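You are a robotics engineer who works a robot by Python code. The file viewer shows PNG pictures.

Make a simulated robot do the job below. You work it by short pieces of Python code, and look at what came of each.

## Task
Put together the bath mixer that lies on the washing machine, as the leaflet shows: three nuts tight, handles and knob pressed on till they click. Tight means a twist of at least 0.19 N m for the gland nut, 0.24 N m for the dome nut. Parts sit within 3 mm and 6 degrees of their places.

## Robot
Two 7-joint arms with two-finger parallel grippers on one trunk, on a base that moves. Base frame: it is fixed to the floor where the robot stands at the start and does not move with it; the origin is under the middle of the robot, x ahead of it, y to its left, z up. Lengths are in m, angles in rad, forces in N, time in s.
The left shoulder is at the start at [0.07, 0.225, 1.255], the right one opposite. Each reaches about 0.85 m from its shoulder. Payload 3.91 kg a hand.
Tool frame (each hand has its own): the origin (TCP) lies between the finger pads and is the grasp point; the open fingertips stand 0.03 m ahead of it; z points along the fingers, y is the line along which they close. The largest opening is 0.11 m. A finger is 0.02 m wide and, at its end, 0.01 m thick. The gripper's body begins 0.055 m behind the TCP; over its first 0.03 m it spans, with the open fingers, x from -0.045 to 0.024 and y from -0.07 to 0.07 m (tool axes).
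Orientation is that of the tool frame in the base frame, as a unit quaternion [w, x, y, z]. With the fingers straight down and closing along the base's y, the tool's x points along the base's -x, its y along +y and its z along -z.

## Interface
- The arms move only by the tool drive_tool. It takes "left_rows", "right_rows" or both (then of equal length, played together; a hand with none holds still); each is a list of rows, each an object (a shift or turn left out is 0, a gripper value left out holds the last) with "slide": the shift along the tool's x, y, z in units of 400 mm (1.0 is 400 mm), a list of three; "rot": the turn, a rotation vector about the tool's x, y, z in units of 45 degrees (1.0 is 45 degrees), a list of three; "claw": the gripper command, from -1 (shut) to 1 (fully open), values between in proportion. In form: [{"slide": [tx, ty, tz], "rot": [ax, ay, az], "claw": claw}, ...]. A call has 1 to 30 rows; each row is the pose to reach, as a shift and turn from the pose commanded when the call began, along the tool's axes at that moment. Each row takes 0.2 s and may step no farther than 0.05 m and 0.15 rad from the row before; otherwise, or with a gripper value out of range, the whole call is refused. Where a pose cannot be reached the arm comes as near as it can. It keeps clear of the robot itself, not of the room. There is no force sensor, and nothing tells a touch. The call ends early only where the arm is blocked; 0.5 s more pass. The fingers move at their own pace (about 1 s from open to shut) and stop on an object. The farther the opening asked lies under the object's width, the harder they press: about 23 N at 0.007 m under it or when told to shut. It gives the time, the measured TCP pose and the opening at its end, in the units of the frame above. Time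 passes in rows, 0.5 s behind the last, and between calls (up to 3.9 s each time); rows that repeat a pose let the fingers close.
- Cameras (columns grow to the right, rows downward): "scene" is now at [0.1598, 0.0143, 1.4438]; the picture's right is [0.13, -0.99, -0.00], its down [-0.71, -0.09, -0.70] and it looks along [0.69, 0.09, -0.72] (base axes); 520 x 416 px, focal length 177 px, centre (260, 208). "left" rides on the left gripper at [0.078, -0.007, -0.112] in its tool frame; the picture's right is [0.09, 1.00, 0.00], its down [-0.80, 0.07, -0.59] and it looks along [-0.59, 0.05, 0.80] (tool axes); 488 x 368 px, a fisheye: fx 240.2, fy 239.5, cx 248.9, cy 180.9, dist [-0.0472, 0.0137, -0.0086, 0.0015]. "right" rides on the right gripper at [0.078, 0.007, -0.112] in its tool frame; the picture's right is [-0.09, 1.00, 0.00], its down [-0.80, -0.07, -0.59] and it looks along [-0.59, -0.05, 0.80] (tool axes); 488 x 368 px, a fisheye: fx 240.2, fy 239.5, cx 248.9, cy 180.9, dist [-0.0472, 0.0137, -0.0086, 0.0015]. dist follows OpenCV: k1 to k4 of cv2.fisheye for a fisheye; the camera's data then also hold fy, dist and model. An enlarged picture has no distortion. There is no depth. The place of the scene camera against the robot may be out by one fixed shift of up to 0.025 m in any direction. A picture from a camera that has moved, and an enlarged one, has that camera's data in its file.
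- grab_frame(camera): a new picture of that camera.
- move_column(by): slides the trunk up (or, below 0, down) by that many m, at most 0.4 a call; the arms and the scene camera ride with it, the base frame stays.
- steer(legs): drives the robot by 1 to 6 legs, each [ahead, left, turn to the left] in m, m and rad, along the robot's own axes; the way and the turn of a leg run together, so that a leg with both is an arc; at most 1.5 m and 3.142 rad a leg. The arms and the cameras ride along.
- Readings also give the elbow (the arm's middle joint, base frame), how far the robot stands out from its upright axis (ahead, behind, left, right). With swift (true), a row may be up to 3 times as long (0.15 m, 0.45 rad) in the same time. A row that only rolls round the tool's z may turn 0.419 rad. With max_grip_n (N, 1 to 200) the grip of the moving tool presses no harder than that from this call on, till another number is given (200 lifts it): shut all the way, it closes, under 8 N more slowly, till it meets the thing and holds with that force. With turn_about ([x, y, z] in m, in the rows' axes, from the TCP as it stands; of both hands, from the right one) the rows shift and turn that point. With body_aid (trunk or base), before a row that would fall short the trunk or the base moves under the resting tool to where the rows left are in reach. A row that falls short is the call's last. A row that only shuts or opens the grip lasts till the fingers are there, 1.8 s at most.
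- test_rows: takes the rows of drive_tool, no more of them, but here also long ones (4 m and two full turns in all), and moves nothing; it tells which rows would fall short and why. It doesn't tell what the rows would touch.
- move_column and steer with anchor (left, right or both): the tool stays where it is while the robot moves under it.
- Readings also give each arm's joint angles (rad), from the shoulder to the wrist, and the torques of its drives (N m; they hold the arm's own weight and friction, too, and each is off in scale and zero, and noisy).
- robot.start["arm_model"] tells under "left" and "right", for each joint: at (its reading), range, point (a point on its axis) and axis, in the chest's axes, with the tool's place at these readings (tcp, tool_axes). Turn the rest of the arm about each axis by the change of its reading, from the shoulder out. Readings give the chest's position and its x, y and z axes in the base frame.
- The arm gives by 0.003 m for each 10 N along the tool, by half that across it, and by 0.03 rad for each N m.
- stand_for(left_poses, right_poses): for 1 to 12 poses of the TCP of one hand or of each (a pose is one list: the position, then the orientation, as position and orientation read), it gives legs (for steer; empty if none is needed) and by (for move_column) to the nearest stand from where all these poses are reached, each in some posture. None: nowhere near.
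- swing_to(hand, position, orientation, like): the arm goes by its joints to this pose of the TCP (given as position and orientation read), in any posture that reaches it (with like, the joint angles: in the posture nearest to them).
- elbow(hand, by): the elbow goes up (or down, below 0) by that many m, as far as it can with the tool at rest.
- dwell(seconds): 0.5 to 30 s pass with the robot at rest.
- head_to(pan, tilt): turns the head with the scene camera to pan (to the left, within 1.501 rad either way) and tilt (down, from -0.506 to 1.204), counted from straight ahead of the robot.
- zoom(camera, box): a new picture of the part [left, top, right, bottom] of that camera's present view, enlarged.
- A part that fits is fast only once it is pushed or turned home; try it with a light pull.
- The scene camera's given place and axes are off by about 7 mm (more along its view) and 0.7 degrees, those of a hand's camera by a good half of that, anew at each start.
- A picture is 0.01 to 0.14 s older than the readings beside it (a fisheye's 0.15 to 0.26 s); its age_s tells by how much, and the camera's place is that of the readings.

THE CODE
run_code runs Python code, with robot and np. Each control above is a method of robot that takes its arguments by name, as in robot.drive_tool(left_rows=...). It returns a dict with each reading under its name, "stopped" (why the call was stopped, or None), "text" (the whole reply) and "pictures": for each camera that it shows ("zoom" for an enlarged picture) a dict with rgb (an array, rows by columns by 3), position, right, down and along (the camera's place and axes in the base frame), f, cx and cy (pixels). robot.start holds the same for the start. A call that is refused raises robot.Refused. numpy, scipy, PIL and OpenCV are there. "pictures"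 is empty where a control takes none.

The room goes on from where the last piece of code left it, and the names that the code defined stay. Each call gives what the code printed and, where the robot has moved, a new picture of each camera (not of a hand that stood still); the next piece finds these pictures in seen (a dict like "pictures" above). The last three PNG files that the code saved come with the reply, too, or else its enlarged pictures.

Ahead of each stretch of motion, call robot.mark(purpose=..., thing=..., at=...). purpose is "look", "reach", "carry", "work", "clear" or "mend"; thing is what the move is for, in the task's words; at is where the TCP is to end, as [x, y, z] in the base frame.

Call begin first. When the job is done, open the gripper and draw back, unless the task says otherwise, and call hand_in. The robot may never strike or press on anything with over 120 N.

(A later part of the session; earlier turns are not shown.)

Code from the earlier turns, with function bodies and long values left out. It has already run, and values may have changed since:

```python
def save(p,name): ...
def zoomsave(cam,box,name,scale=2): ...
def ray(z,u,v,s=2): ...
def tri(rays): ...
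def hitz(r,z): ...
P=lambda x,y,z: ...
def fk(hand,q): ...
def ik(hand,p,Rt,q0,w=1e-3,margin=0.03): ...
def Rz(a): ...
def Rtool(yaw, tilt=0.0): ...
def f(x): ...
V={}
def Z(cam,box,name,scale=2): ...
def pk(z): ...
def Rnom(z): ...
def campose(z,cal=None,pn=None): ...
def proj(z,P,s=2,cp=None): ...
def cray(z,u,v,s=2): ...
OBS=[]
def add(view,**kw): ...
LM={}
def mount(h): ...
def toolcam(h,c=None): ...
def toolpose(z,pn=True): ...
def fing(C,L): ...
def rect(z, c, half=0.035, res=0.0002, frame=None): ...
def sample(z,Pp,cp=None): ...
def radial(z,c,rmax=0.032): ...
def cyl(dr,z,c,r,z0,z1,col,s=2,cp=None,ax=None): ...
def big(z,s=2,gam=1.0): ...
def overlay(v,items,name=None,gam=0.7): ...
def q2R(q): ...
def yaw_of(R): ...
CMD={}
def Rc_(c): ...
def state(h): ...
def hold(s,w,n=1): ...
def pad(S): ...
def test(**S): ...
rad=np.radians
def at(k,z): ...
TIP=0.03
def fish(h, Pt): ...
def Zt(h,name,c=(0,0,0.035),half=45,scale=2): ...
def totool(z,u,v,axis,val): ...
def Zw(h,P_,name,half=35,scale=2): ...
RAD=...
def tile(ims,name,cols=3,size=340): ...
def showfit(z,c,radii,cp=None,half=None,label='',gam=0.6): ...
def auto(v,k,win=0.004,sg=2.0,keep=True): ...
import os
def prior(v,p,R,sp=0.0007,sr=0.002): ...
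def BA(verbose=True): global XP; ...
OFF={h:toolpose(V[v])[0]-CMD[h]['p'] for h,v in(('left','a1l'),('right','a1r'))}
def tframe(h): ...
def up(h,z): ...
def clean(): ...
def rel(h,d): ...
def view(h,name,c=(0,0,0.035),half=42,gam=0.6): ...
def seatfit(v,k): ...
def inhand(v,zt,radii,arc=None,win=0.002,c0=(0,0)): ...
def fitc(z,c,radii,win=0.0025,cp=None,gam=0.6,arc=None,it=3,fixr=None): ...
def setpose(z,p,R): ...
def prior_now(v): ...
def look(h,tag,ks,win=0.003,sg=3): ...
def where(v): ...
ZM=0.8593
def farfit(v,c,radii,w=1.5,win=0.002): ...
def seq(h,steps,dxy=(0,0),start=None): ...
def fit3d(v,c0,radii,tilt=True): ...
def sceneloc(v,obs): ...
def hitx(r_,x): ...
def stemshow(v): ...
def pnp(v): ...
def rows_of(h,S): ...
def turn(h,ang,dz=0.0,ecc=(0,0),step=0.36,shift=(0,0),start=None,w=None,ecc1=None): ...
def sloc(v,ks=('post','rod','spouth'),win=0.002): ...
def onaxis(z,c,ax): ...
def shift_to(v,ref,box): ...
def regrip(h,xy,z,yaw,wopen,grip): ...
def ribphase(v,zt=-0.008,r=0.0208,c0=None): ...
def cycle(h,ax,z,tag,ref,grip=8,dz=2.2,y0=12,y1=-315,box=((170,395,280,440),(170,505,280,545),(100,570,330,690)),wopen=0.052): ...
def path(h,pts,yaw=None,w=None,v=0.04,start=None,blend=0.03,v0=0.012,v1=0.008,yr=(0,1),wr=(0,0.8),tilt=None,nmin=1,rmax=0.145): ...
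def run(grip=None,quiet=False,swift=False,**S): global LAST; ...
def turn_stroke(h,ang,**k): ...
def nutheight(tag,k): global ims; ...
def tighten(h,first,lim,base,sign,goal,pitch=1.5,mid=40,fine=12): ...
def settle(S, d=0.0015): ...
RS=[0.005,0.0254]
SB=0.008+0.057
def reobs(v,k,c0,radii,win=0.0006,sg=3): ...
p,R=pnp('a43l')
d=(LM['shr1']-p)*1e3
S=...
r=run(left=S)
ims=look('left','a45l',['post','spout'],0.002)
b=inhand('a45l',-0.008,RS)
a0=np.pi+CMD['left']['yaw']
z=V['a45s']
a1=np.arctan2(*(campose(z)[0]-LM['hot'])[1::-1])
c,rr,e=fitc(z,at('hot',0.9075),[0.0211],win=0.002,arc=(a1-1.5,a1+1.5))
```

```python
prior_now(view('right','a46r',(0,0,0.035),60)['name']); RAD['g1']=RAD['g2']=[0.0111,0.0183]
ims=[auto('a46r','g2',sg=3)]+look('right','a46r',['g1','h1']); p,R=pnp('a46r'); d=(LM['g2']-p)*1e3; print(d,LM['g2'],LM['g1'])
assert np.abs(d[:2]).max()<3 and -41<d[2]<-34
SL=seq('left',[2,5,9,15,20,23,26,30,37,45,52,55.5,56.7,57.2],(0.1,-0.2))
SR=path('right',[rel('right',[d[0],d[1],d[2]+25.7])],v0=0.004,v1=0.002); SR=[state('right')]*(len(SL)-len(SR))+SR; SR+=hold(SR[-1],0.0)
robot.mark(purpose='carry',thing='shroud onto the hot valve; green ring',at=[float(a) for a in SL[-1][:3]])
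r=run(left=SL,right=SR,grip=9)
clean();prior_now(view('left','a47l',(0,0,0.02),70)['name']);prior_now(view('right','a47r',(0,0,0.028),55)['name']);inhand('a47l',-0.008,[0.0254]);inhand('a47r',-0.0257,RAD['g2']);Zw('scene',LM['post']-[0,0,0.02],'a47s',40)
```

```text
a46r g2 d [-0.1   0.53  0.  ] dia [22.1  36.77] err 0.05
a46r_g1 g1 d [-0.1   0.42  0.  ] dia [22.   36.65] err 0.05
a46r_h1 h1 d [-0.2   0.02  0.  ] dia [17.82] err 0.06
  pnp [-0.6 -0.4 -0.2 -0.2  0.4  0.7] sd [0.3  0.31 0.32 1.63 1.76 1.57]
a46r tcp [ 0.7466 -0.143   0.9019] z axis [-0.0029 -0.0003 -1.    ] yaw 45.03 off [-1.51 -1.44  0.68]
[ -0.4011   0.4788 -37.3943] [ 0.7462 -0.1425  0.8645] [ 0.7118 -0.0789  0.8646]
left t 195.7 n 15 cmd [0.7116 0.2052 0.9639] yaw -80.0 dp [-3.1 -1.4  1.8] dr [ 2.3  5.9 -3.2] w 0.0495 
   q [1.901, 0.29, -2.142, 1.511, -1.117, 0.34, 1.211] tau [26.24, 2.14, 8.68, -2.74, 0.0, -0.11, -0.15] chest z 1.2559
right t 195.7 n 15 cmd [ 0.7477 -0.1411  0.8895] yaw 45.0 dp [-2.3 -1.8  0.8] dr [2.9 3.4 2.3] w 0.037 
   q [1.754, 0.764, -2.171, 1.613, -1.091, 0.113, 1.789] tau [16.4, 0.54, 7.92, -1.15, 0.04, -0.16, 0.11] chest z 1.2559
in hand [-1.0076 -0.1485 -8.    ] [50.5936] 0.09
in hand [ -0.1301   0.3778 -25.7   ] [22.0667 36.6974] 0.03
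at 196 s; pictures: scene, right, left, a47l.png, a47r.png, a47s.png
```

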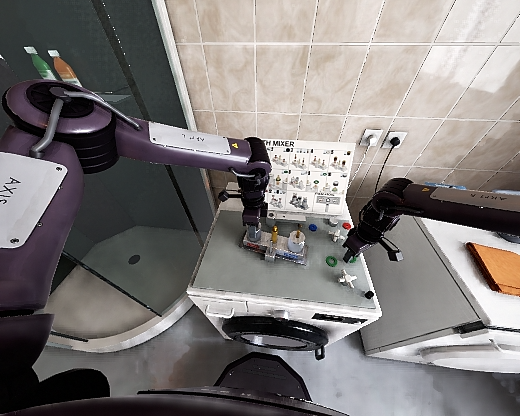

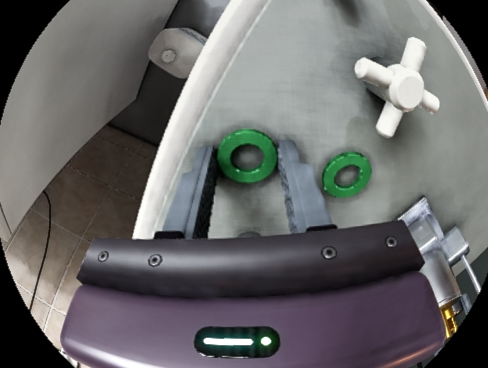

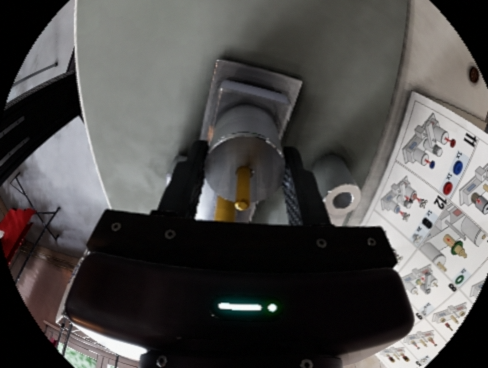

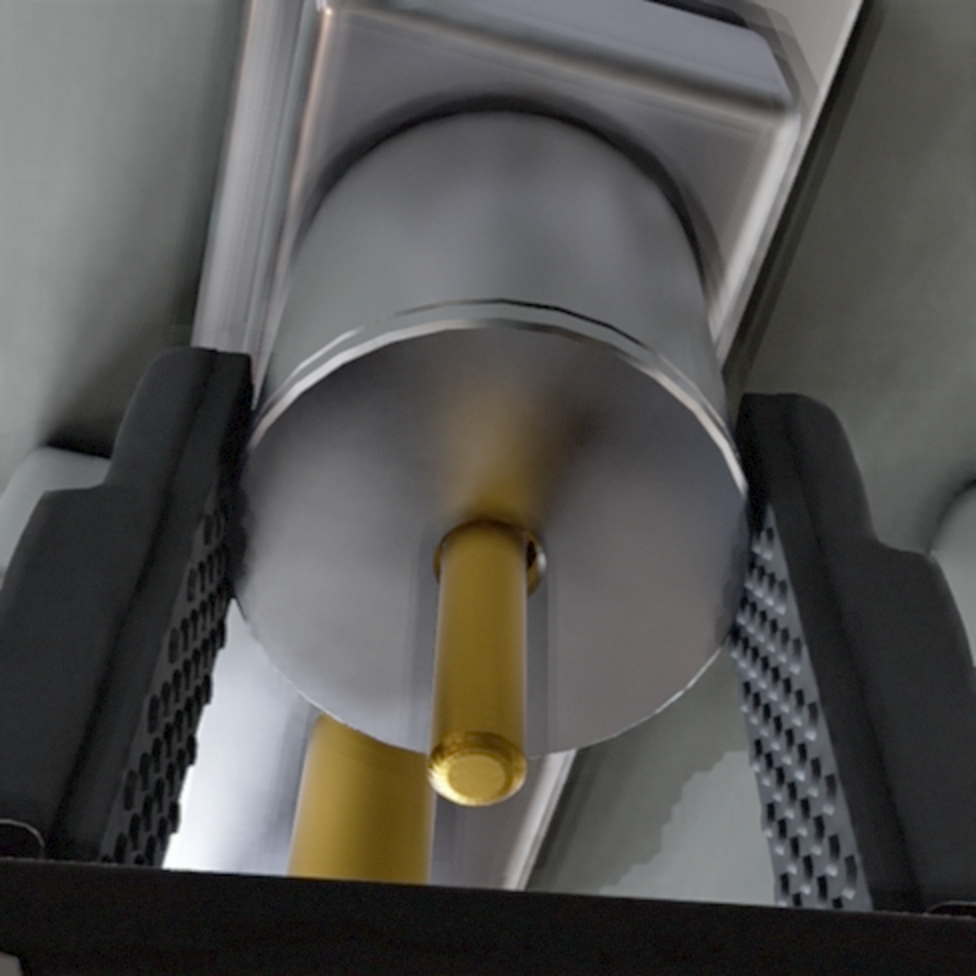

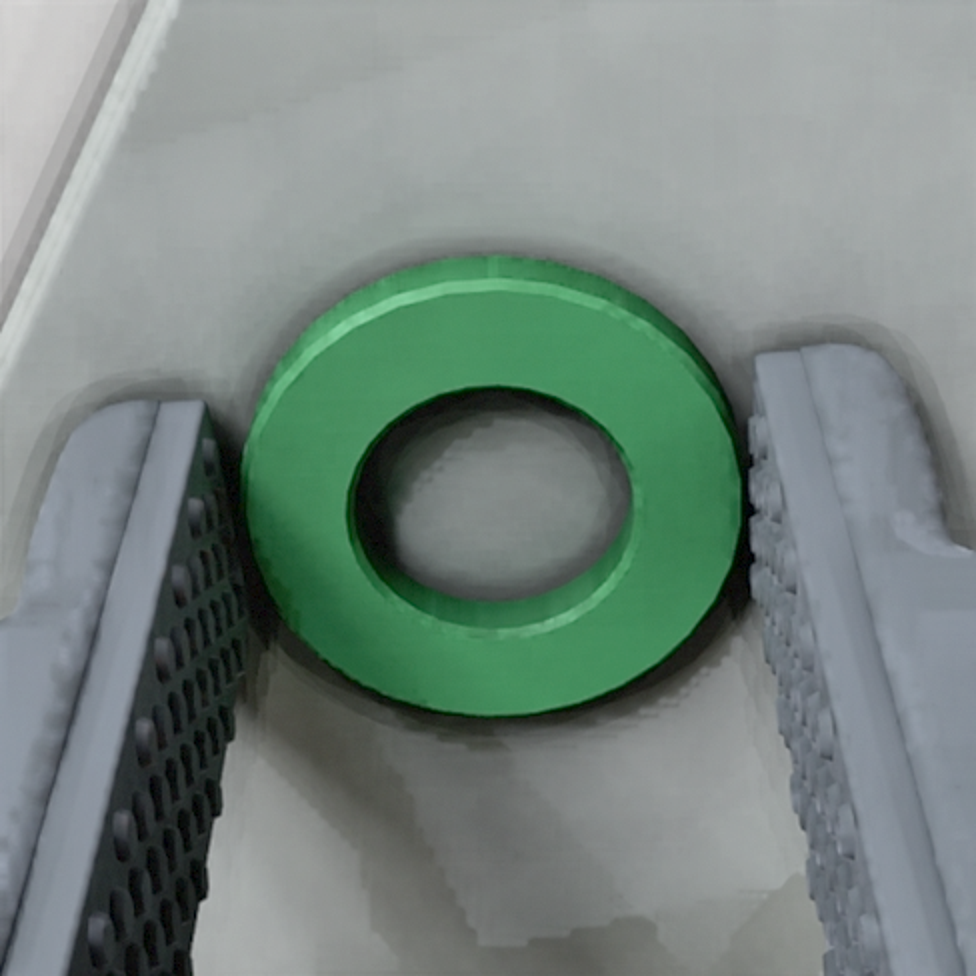

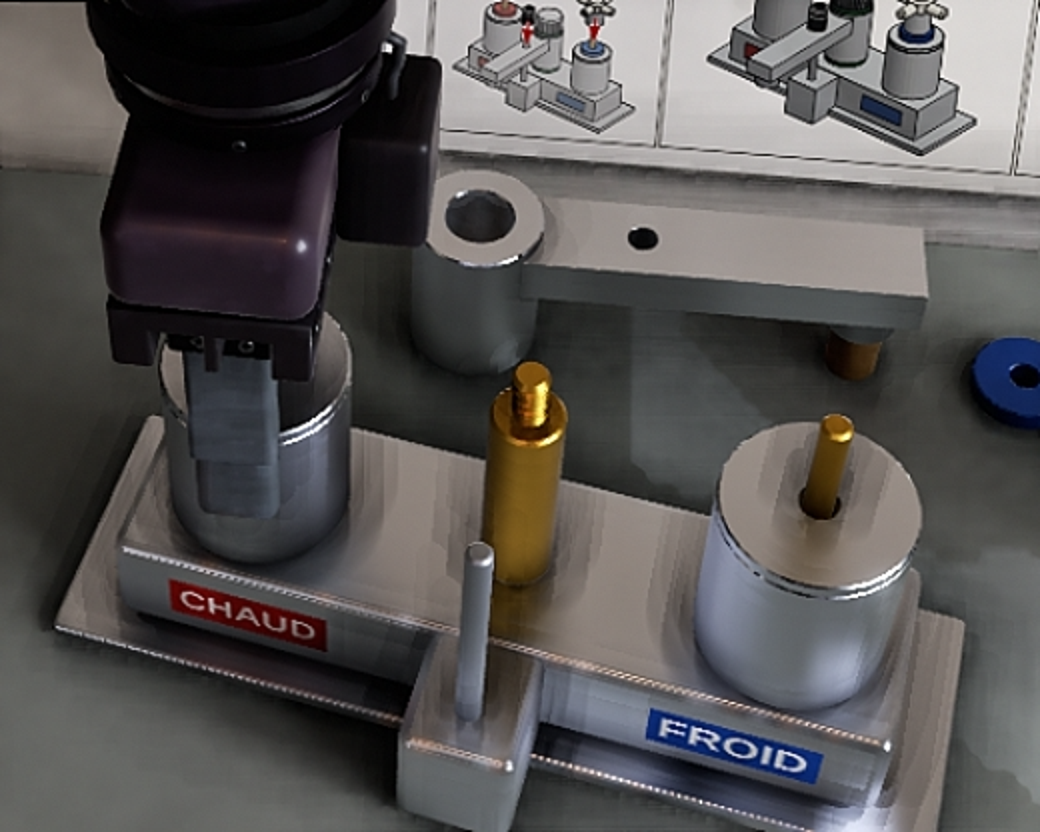

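```python
OFF['right']=np.array([-0.0019,-0.0012,0.0009])
robot.mark(purpose='clear',thing='hot shroud',at=[0.775,0.33,1.03])
r=run(left=hold(state('left'),0.067),right=hold(state('right'),0.0))
SL=path('left',[up('left',1.045),[0.775,0.335,1.03]],w=0.042,wr=(0.55,1),blend=0.025)
SR=settle(path('right',[up('right',1.04),at('post',1.05)-OFF['right']*[1,1,0],at('post',0.970+0.0307)-OFF['right']],blend=0.02,v=0.035))
print(np.array(SR)[:,:3],len(SL)); test(left=SL,right=SR)
robot.mark(purpose='carry',thing='green ring to the centre post',at=[float(a) for a in SR[-1][:3]])
r=run(left=SL,right=SR)
clean();prior_now(view('right','a48r',(0,0,0.035),55)['name']);Zw('scene',LM['post']-[0,0,0.02],'a48s',40)
```

```text
left t 196.5 n 1 cmd [0.7116 0.2052 0.9639] yaw -80.0 dp [-2.1 -2.3  0.4] dr [ 2.3  5.9 -3.2] w 0.0665 
   q [1.901, 0.29, -2.142, 1.515, -1.117, 0.339, 1.213] tau [25.61, 1.49, 8.61, -2.94, -0.03, -0.08, -0.18] chest z 1.2559
right t 196.5 n 1 cmd [ 0.7477 -0.1411  0.8895] yaw 45.0 dp [-2.8 -1.8  0.7] dr [0.  0.  3.1] w 0.0365 
   q [1.754, 0.763, -2.169, 1.613, -1.093, 0.11, 1.792] tau [16.77, 0.49, 7.34, -1.24, 0.04, -0.21, 0.09] chest z 1.2559
[[ 0.7477 -0.1411  0.9011]
 [ 0.7477 -0.1411  0.9266]
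 [ 0.7477 -0.1411  0.9604]
 [ 0.7477 -0.1411  0.9942]
 [ 0.7476 -0.14    1.028 ]
 [ 0.7438 -0.1122  1.0411]
 [ 0.7393 -0.0788  1.0423]
 [ 0.7348 -0.0453  1.0435]
 [ 0.7303 -0.0118  1.0448]
 [ 0.7258  0.0217  1.046 ]
 [ 0.7213  0.0552  1.0472]
 [ 0.7168  0.0887  1.0485]
 [ 0.7123  0.1219  1.0474]
 [ 0.7112  0.1308  1.0245]
 [ 0.7112  0.1308  1.0075]
 [ 0.7112  0.1308  1.0013]
 [ 0.7112  0.1308  0.9998]] 9
every row is in reach
left t 201.1 n 17 cmd [0.775 0.335 1.03 ] yaw -80.0 dp [-2.4 -1.2  0.4] dr [ 0.   0.  -0.4] w 0.0428 
   q [2.009, 0.342, -2.306, 1.187, -1.176, 0.588, 0.815] tau [28.97, 1.23, 7.24, -4.25, -0.09, -0.15, -0.12] chest z 1.2549
right t 201.1 n 17 cmd [0.7112 0.1308 0.9998] yaw 45.0 dp [-2.9 -0.6  0.8] dr [-1.8 -0.8  3.1] w 0.0365 
   q [1.918, 0.056, -2.033, 1.391, -1.196, 0.415, 2.286] tau [18.75, 2.66, 7.23, -4.21, -0.06, -0.14, 0.07] chest z 1.2549
at 201 s; pictures: scene, right, left, a48r.png, a48s.png
```

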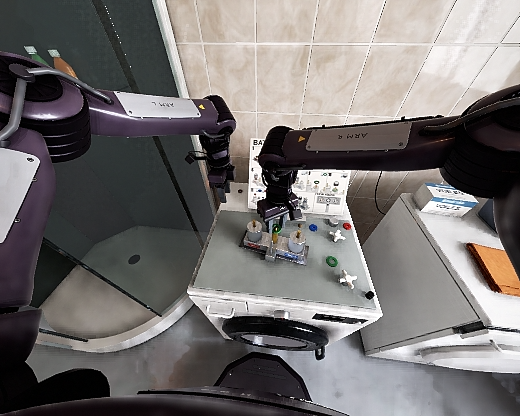

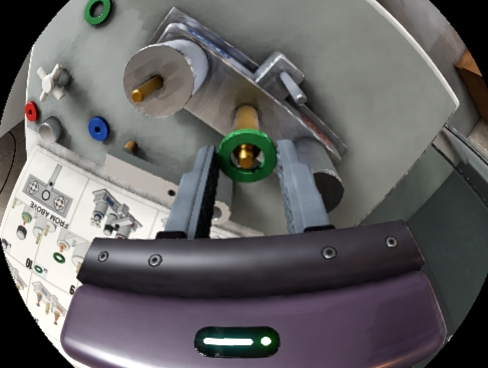

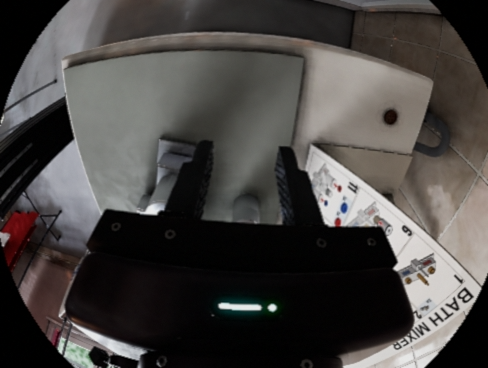

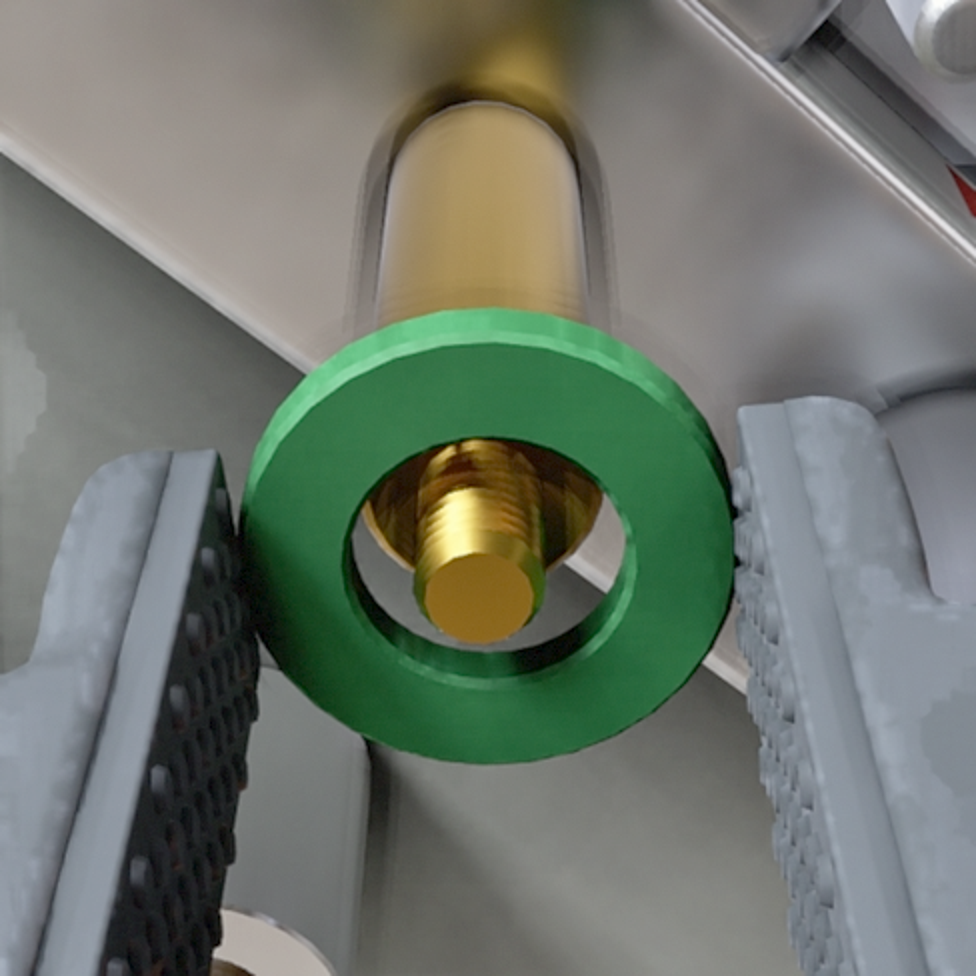

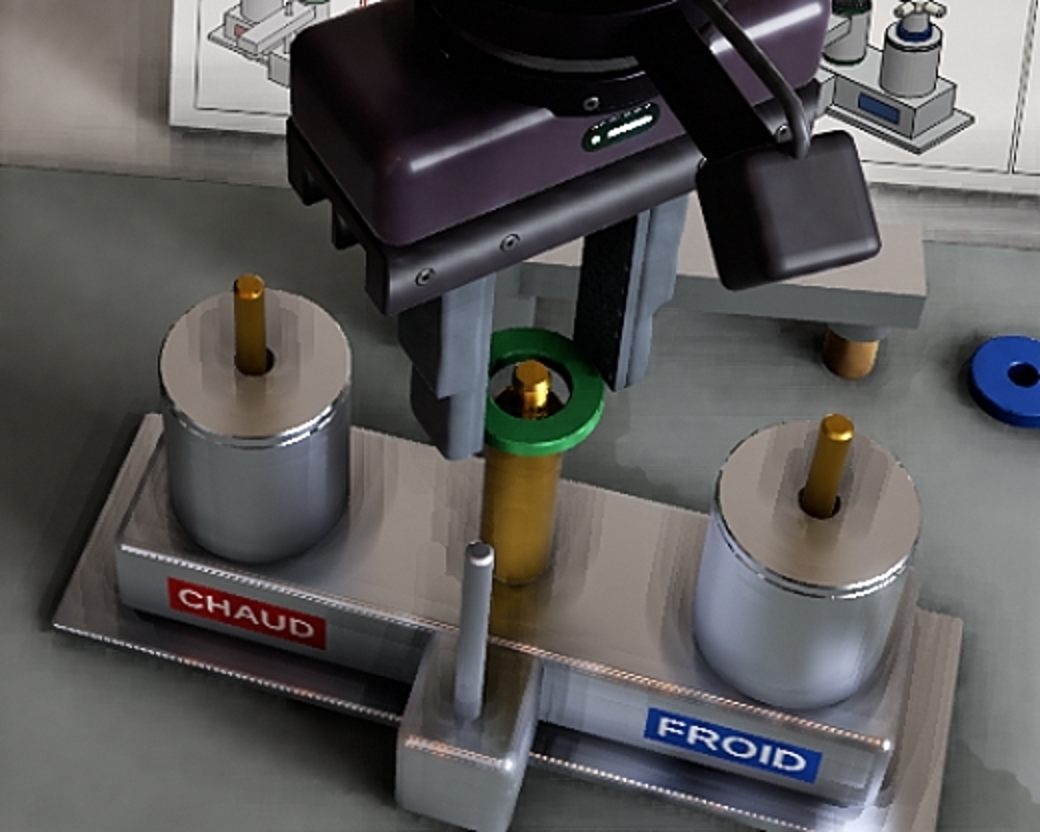

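```python
ims=[auto('a48r','post',win=0.002,sg=3)]+look('right','a48r',['discB','h2','spouth','g1'])
pnp('a48r'); x=fit3d('a48r',[0,0,-0.0257],RAD['g2'])
b=inhand('a48r',-0.0257,RAD['g2']); print('ring-post',(b-LM['post'])*1e3)
Zw('right',LM['rod'],'a48r_rod',25,1); z=V['a48r_rod']; ims.append(showfit(z,LM['rod'],[0.0023,0.0035]))
clean();tile(ims,'fits',4,260)
```

```text
a48r post d [ 0.04 -0.3   0.  ] dia [7.92] err 0.06
a48r_discB discB d [-0.33  0.09  0.  ] dia [ 8.82 31.85] err 0.06
a48r_h2 h2 d [-0.31 -0.11  0.  ] dia [17.79] err 0.1
a48r_spouth spouth d [-0.1  -0.65  0.  ] dia [8.95] err 0.03
a48r_g1 g1 d [-0.27  0.75  0.  ] dia [21.92 36.6 ] err 0.09
  pnp [-0.3  0.  -0.4 -0.3  0.5  0.   0.9  0.6 -0.6 -0.4] sd [0.32 0.35 0.35 1.41 1.37 1.34]
a48r tcp [0.7086 0.1301 1.001 ] z axis [-0.0001 -0.0015 -1.    ] yaw 45.1 off [-2.54 -0.74  1.19]
a48r [ -0.24   0.13 -25.57] tilt deg [-0.3 -0.6] 195 121.2
in hand [ -0.1452   0.0872 -25.7   ] [22.1025 36.8242] 0.06
ring-post [-0.8066  0.3817 -3.5564]
at 201 s; pictures: fits.png
```

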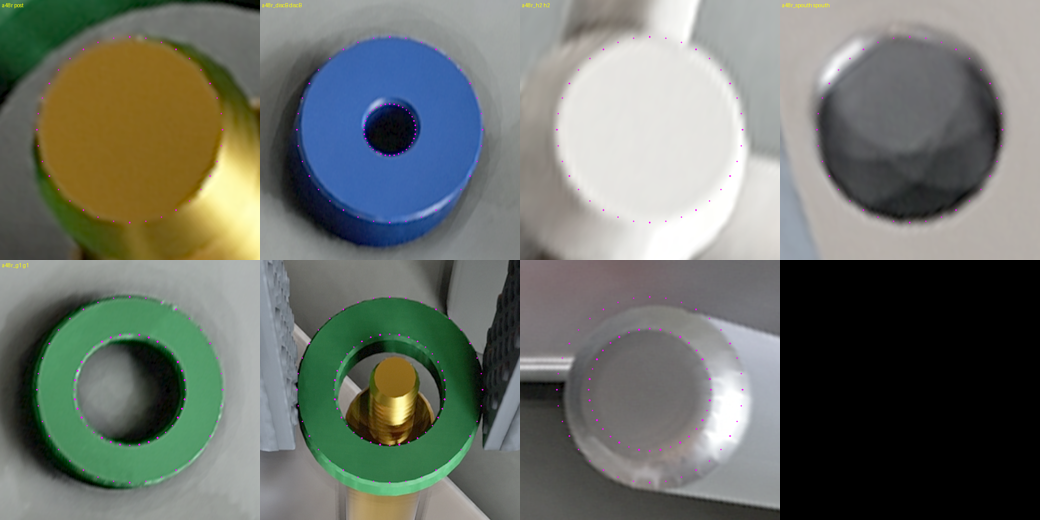

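```python
S=seq('right',[1.5,4,7,11,17,26,37,48,57,63,66,67.2],(0.8,-0.4))
robot.mark(purpose='carry',thing='green ring down the centre post',at=[float(a) for a in S[-1][:3]])
r=run(right=S)
clean();prior_now(view('right','a49r',(0,0,0.02),66)['name']);ims=[];inhand('a49r',-0.0257,[0.0183]);Zw('scene',LM['post']-[0,0,0.02],'a49s',40)
# the left hand's grasp of the spout
u=LM['spouth']-LM['spout']; u[2]=0; u/=np.linalg.norm(u); print(np.degrees(np.arctan2(u[1],u[0])),LM['spout'],LM['spouth'])
G=LM['spout']+u*0.042; G[2]=LM['spouth'][2]-0.015+TIP; print(G)
test(left=path('left',[[G[0],G[1],1.03],G-OFF['left']],yaw=np.arctan2(u[1],u[0])))
```

```text
right t 203.9 n 12 cmd [0.712  0.1304 0.9326] yaw 45.0 dp [-3.1 -0.6  1.3] dr [-2.6  1.1  3.1] w 0.0366 
   q [1.791, 0.026, -2.101, 1.339, -1.103, 0.328, 2.285] tau [18.38, 2.04, 6.45, -3.29, -0.19, -0.08, 0.07] chest z 1.2565
in hand [  0.085    0.1864 -25.7   ] [36.2341] 0.19
-79.20133421485357 [0.8151 0.1686 0.9136] [0.8244 0.1196 0.9097]
[0.823  0.1273 0.9247]
left hand would fall short: row 7, 8, 9, 10, 11 (row 7: the arm would meet the other arm; short by 0.023 m and 0.0 rad; the last pose is in reach with the trunk moved by -0.1 m; with body_aid the robot looks for a place from which the rows are in reach)
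at 204 s; pictures: scene, right, a49r.png, a49s.png
```

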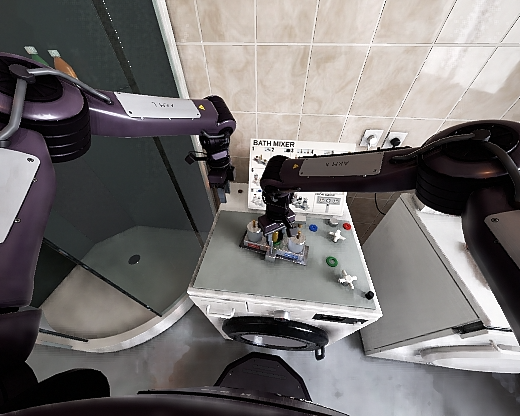

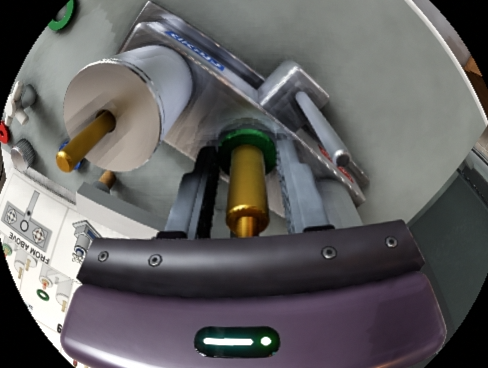

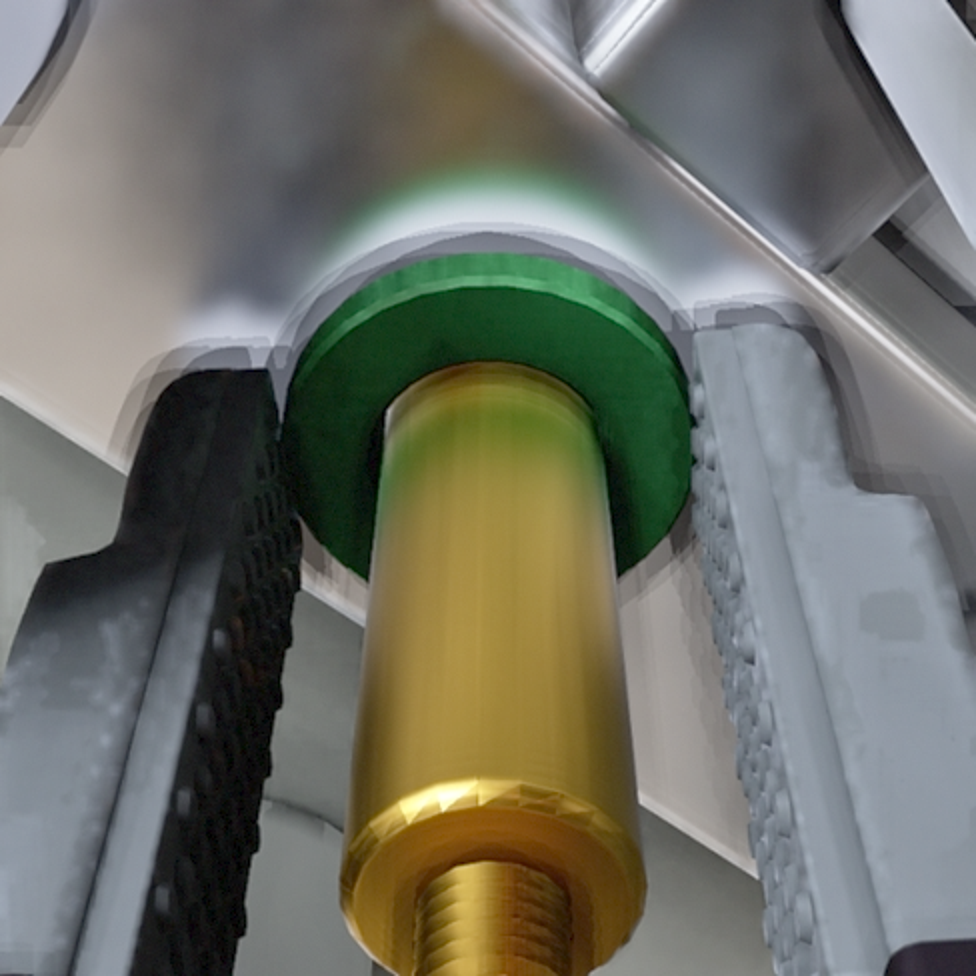

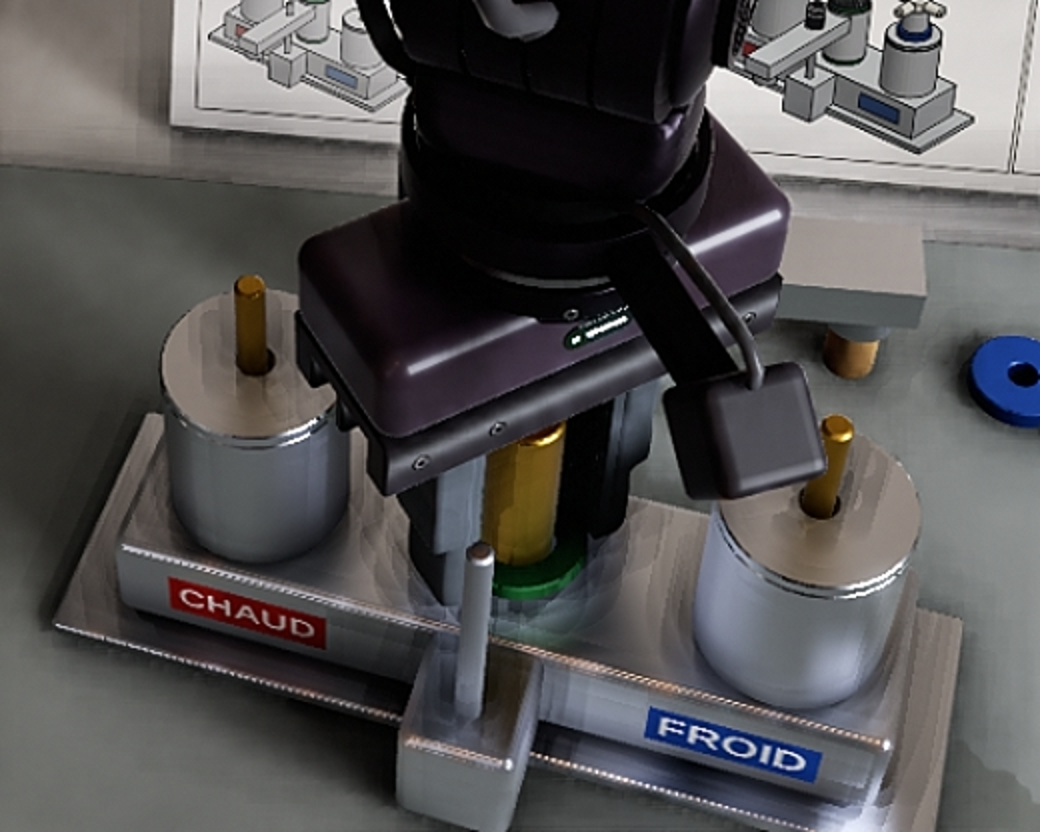

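```python
robot.mark(purpose='clear',thing='green ring on the post',at=[float(a) for a in up('right',1.04)])
r=run(right=hold(state('right'),0.048))
SR=settle(path('right',[up('right',1.05),at('g1',1.04)-OFF['right']*[1,1,0],at('g1',ZM+0.013+TIP)-OFF['right']],blend=0.02,v=0.04))
YS=np.arctan2(u[1],u[0]); Gh=G+[0,0,0.026]
SL=settle(path('left',[np.r_[G[:2],1.01]-OFF['left']*[1,1,0],Gh-OFF['left']],yaw=YS,blend=0.04,v=0.035))
SL=[state('left')]*6+SL; print(len(SL),len(SR),np.array(SL)[-8:,:3])
t=test(left=SL+path('left',[G-OFF['left']],start=SL[-1]),right=SR)
```

```text
right t 204.9 n 1 cmd [0.712  0.1304 0.9326] yaw 45.0 dp [-3.4 -1.   1.5] dr [-4.1  4.8  3.1] w 0.0484 
   q [1.792, 0.026, -2.101, 1.34, -1.105, 0.328, 2.286] tau [18.38, 1.97, 7.0, -3.17, -0.03, -0.16, 0.1] chest z 1.2565
17 16 [[0.7999 0.2324 1.0201]
 [0.808  0.1992 1.0169]
 [0.816  0.1661 1.0136]
 [0.8232 0.1367 0.9996]
 [0.8252 0.1284 0.9749]
 [0.8253 0.1281 0.9576]
 [0.8253 0.1281 0.9513]
 [0.8253 0.1281 0.9498]]
every row is in reach
at 205 s; pictures: scene, right
```

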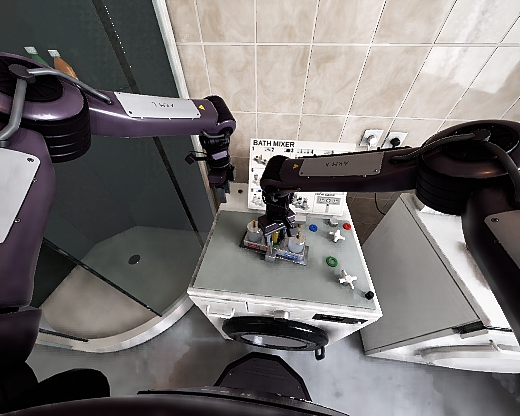

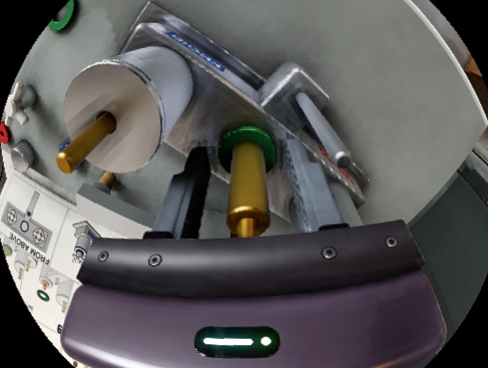

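```python
robot.mark(purpose='reach',thing='spout; second green ring',at=[float(a) for a in SL[-1][:3]])
r=run(left=SL,right=SR)
clean();prior_now(view('left','a50l',(0.02,0,0.04),80)['name']);prior_now(Zt('right','a50r',(0,0,0.035),60,1)['name']);os.remove('a50r.png');Zw('scene',LM['post']-[0,0,0.02],'a50s',40)
RAD['spout']=[0.0106,0.0199];RAD['spouth']=[0.0045]
ims=[auto('a50l','spout',sg=3),auto('a50l','spouth',sg=3)]; p,R=pnp('a50l'); print((G-p)*1e3)
tile(ims,'fits',2,400)
```

```text
left t 209.4 n 17 cmd [0.8253 0.1281 0.9498] yaw -79.2 dp [-3.   1.4  1.5] dr [ 3.8  4.6 -7.2] w 0.0428 
   q [1.682, -0.291, -2.374, 0.562, -1.147, 0.745, 0.988] tau [29.96, 1.62, 2.68, -5.63, -0.03, -0.02, -0.15] chest z 1.254
right t 209.4 n 17 cmd [ 0.7137 -0.0777  0.9014] yaw 45.0 dp [-1.6 -1.2  1.1] dr [-2.3  5.5  3.1] w 0.0484 
   q [1.817, 0.635, -2.199, 1.737, -1.068, 0.115, 2.023] tau [16.67, 0.79, 7.27, -1.22, -0.02, -0.2, 0.07] chest z 1.254
a50l spout d [-0.06  1.64  0.  ] dia [20.67 39.96] err 0.06
a50l spouth d [0.4  1.46 0.  ] dia [8.89] err 0.07
  pnp [ 0.   1.1 -0.3  0.2] sd [0.38 0.42 0.54 1.79 1.83 1.97]
a50l tcp [0.8226 0.1269 0.9512] z axis [-0.0027  0.001  -1.    ] yaw -79.45 off [-2.69 -1.2   1.34]
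[  0.3921   0.4003 -26.4445]
at 209 s; pictures: scene, right, left, a50l.png, a50s.png, fits.png
```

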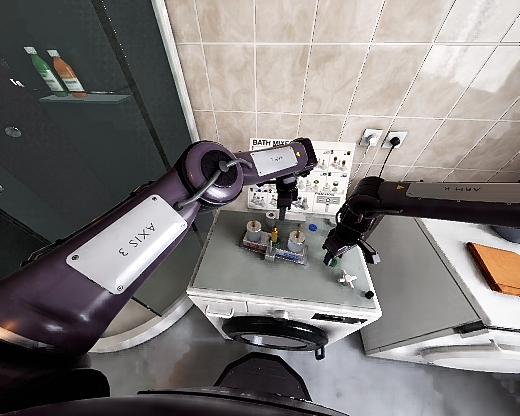

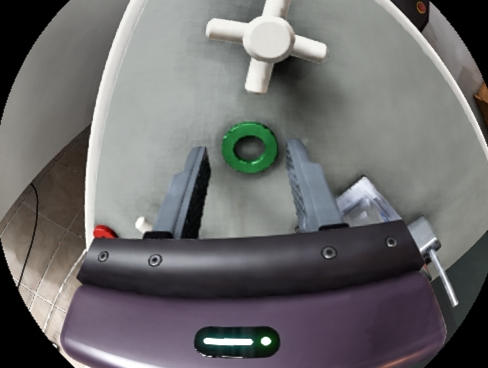

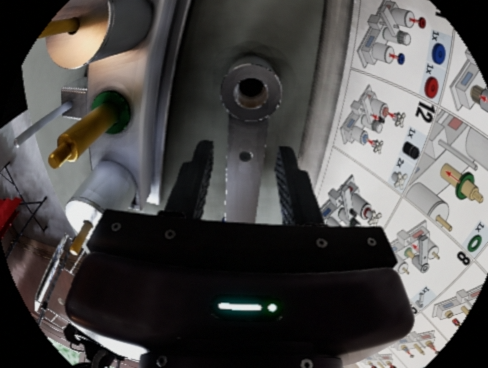

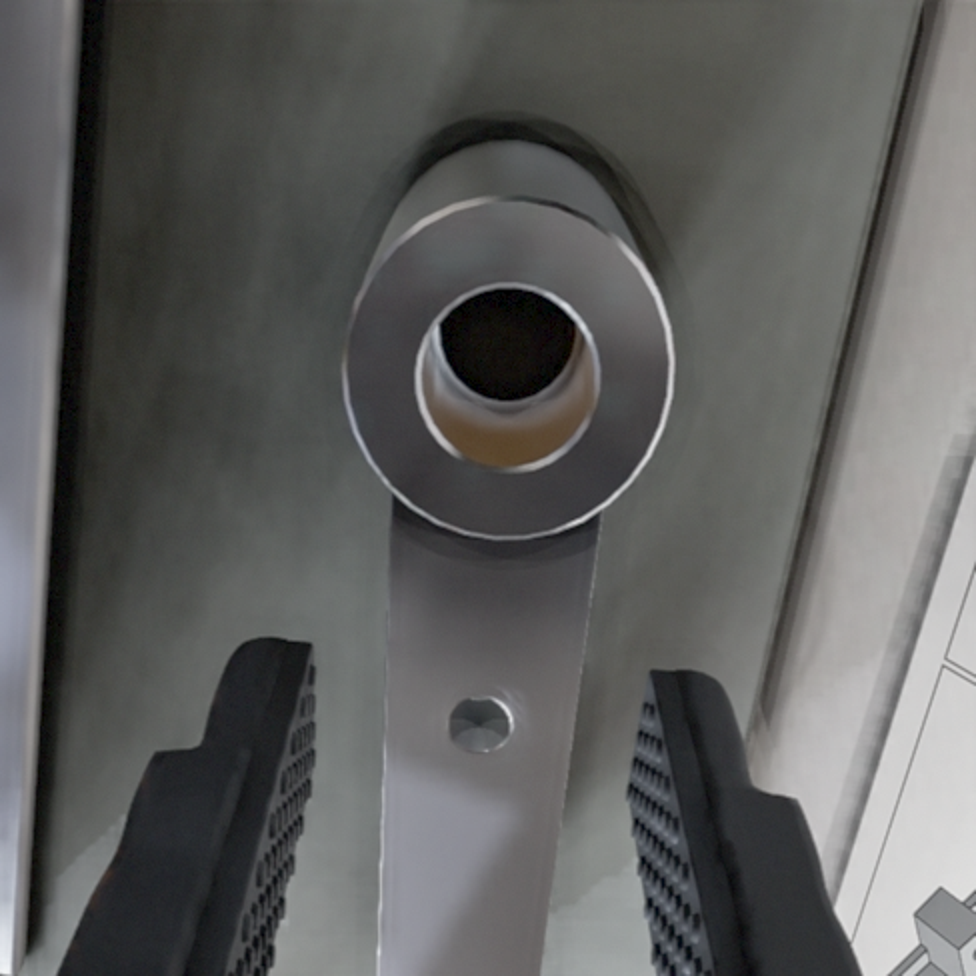

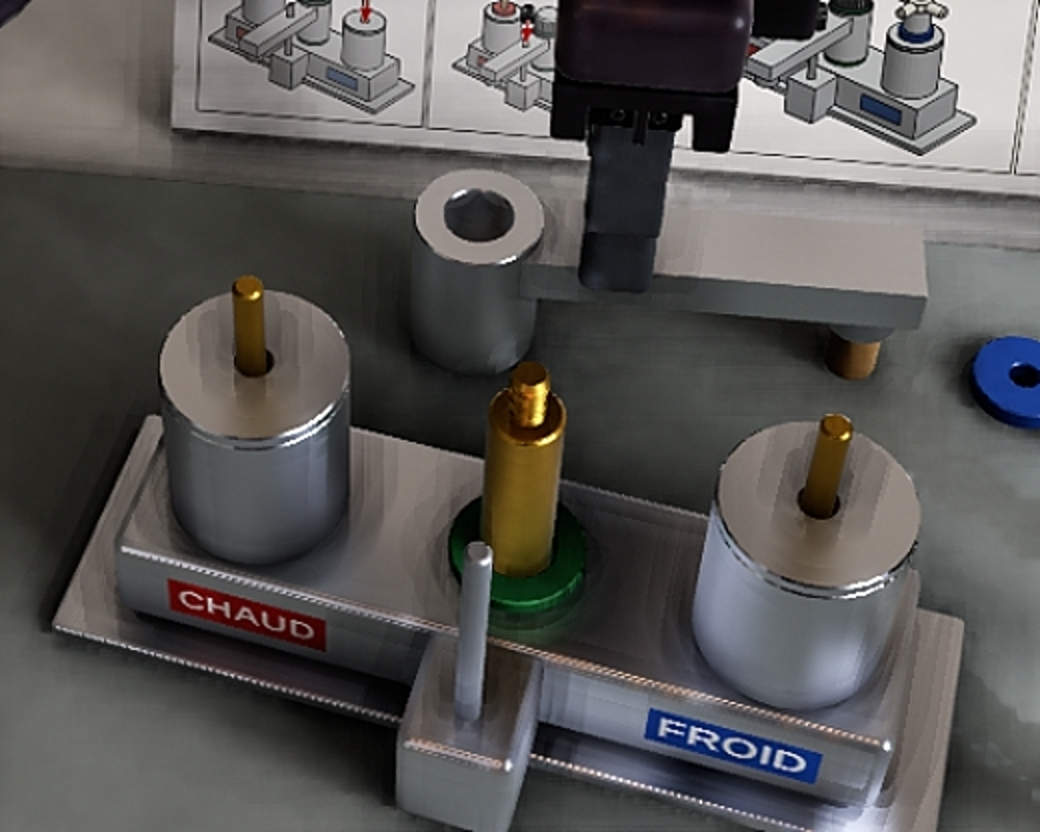

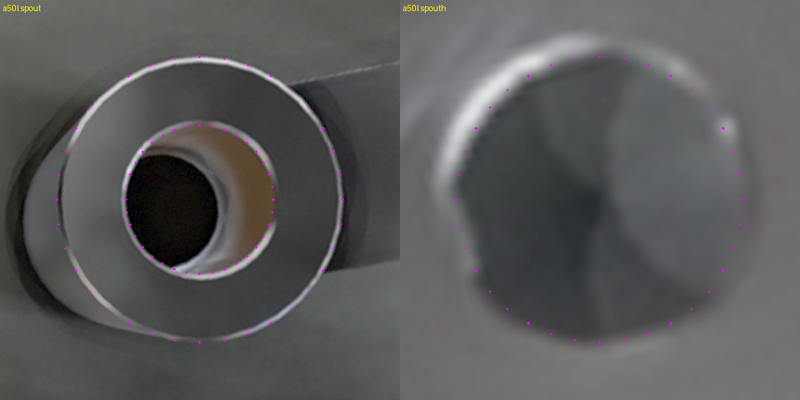

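```python
d=(G-p)*1e3-u*4; print(d)
S=path('left',[rel('left',d)],v0=0.006,v1=0.003,yaw=YS+rad(0.2)); S+=hold(S[-1],0.0,2)
robot.mark(purpose='reach',thing='spout',at=[float(a) for a in S[-1][:3]])
r=run(left=S,grip=25)
clean();prior_now(view('left','a51l',(0.02,0,0.025),80)['name']);ims=[]
ZA=-0.015
hub=inhand('a51l',ZA+0.0039,RAD['spout'],c0=(-0.038,0)); hol=inhand('a51l',ZA,RAD['spouth'],c0=(0.012,0))
yf=np.arctan2(*(LM['rod']-LM['post'])[1::-1]); print(np.degrees(yf),np.linalg.norm((LM['rod']-LM['post'])[:2]),np.linalg.norm((hol-hub)[:2]))
tile(ims,'fits',2,400)
```

```text
[ -0.3573   4.3295 -26.4445]
left t 211.5 n 7 cmd [0.8249 0.1325 0.9234] yaw -79.0 dp [-3.2 -0.9  0.6] dr [ 0.3 -2.8 -5. ] w 0.0273 
   q [1.628, -0.278, -2.367, 0.553, -1.112, 0.698, 0.998] tau [28.69, 2.44, 2.38, -5.08, -0.34, -0.17, -0.13] chest z 1.2544
in hand [-38.2764  -0.1551 -11.1   ] [20.7667 40.028 ] 0.05
in hand [ 11.9079  -0.1805 -15.    ] [9.1092] 0.06
-179.90628038716767 0.04996633567387494 0.050184312842274356
at 212 s; pictures: scene, left, a51l.png, fits.png
```

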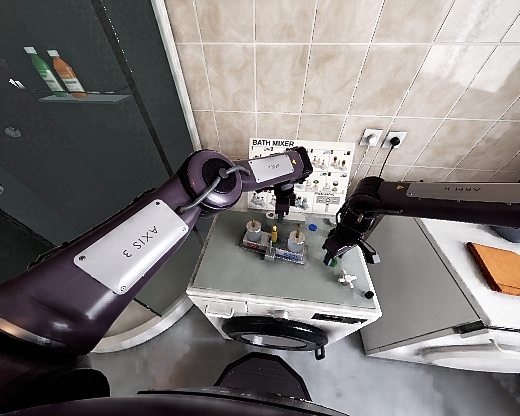

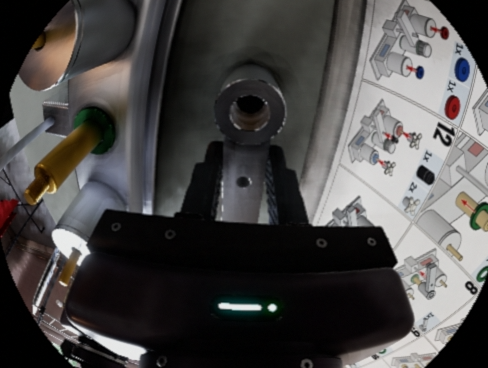

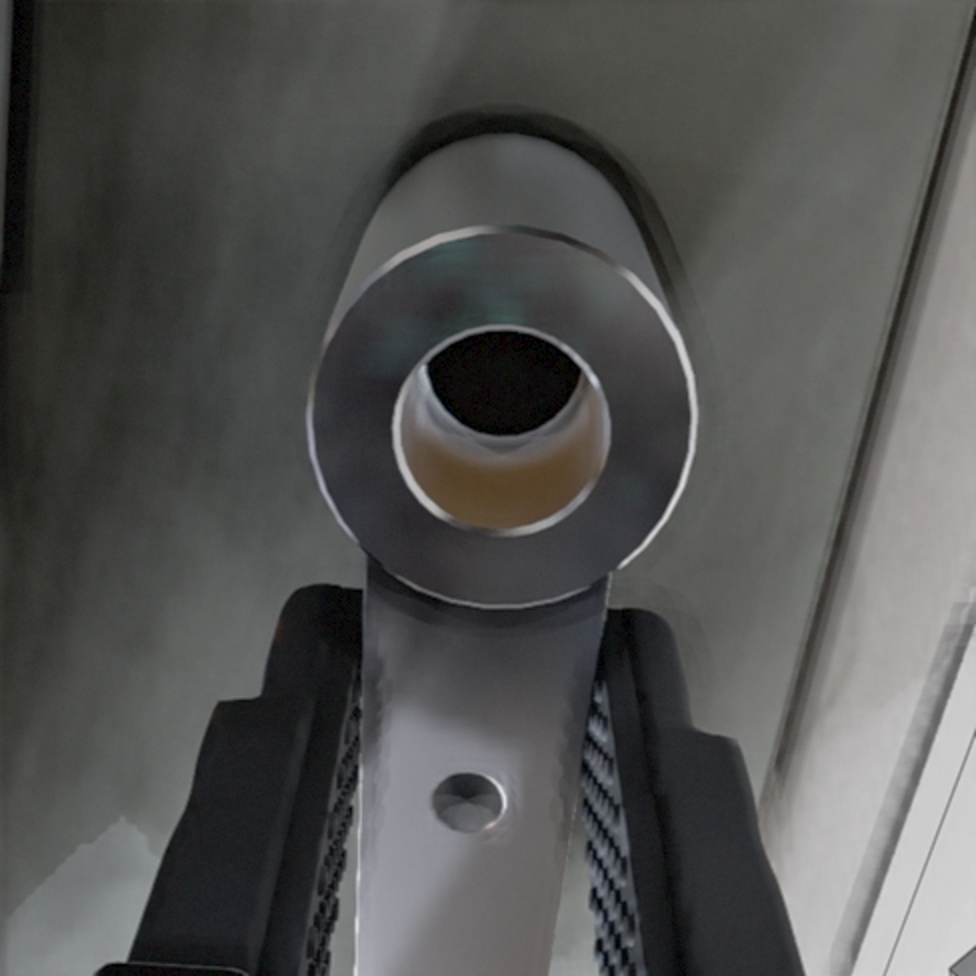

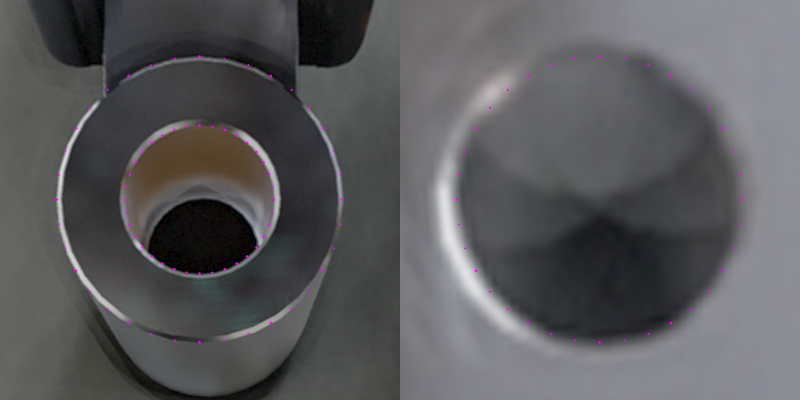

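```python
HUB=np.array([-0.03828,-0.00016,0]); HB=0.0111+0.0541
T=LM['post']-Rz(yf)@HUB; OFF['left']=np.array([-0.0025,-0.0009,0.0009])
S=settle(path('left',[up('left',1.085),np.r_[T[:2],1.085]-OFF['left']*[1,1,0],np.r_[T[:2],0.971+HB]-OFF['left']],yaw=yf,yr=(0.3,0.85),blend=0.02,v=0.03))
print(np.array(S)[:,:4]); t=test(left=S)
assert 'every row' in t['text']
robot.mark(purpose='carry',thing='spout to the centre post',at=[float(a) for a in S[-1][:3]])
r=run(left=S)
clean();prior_now(view('left','a52l',(0.02,0,0.025),80)['name']);Zw('scene',LM['post']-[0,0,0.0],'a52s',44)
```

```text
[[ 0.8249  0.1325  0.9287 -1.3788]
 [ 0.8249  0.1325  0.9405 -1.3788]
 [ 0.8249  0.1325  0.9538 -1.3788]
 [ 0.8249  0.1325  0.9672 -1.3788]
 [ 0.8249  0.1325  0.9805 -1.3788]
 [ 0.8249  0.1325  0.9939 -1.3788]
 [ 0.8249  0.1325  1.0072 -1.3788]
 [ 0.8249  0.1325  1.0206 -1.3788]
 [ 0.8249  0.1325  1.0339 -1.417 ]
 [ 0.8249  0.1325  1.0473 -1.4969]
 [ 0.8249  0.1325  1.0606 -1.5943]
 [ 0.8236  0.1324  1.0738 -1.7065]
 [ 0.8148  0.1323  1.0833 -1.8306]
 [ 0.8017  0.1321  1.085  -1.9637]
 [ 0.7883  0.1319  1.085  -2.1028]
 [ 0.775   0.1317  1.085  -2.2451]
 [ 0.7616  0.1316  1.085  -2.3877]
 [ 0.7483  0.1314  1.085  -2.5277]
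 [ 0.7349  0.1312  1.085  -2.6622]
 [ 0.7216  0.131   1.085  -2.7883]
 [ 0.7082  0.1308  1.085  -2.9031]
 [ 0.6949  0.1306  1.085  -3.0038]
 [ 0.6819  0.1304  1.0825 -3.0873]
 [ 0.6743  0.1303  1.0721 -3.14  ]
 [ 0.6735  0.1303  1.0588 -3.14  ]
 [ 0.6735  0.1303  1.0467 -3.14  ]
 [ 0.6735  0.1303  1.0389 -3.14  ]
 [ 0.6735  0.1303  1.0368 -3.14  ]
 [ 0.6735  0.1303  1.0353 -3.14  ]]
every row is in reach
left t 218.3 n 29 cmd [0.6735 0.1303 1.0353] yaw -179.9 dp [-2.7 -1.   2.2] dr [2.  2.  2.4] w 0.0273 
   q [2.243, 0.101, -2.26, 1.707, -0.887, 0.581, -0.162] tau [24.0, 4.65, 7.59, -5.03, 0.0, -0.14, -0.13] chest z 1.2526
at 218 s; pictures: scene, left, a52l.png, a52s.png
```

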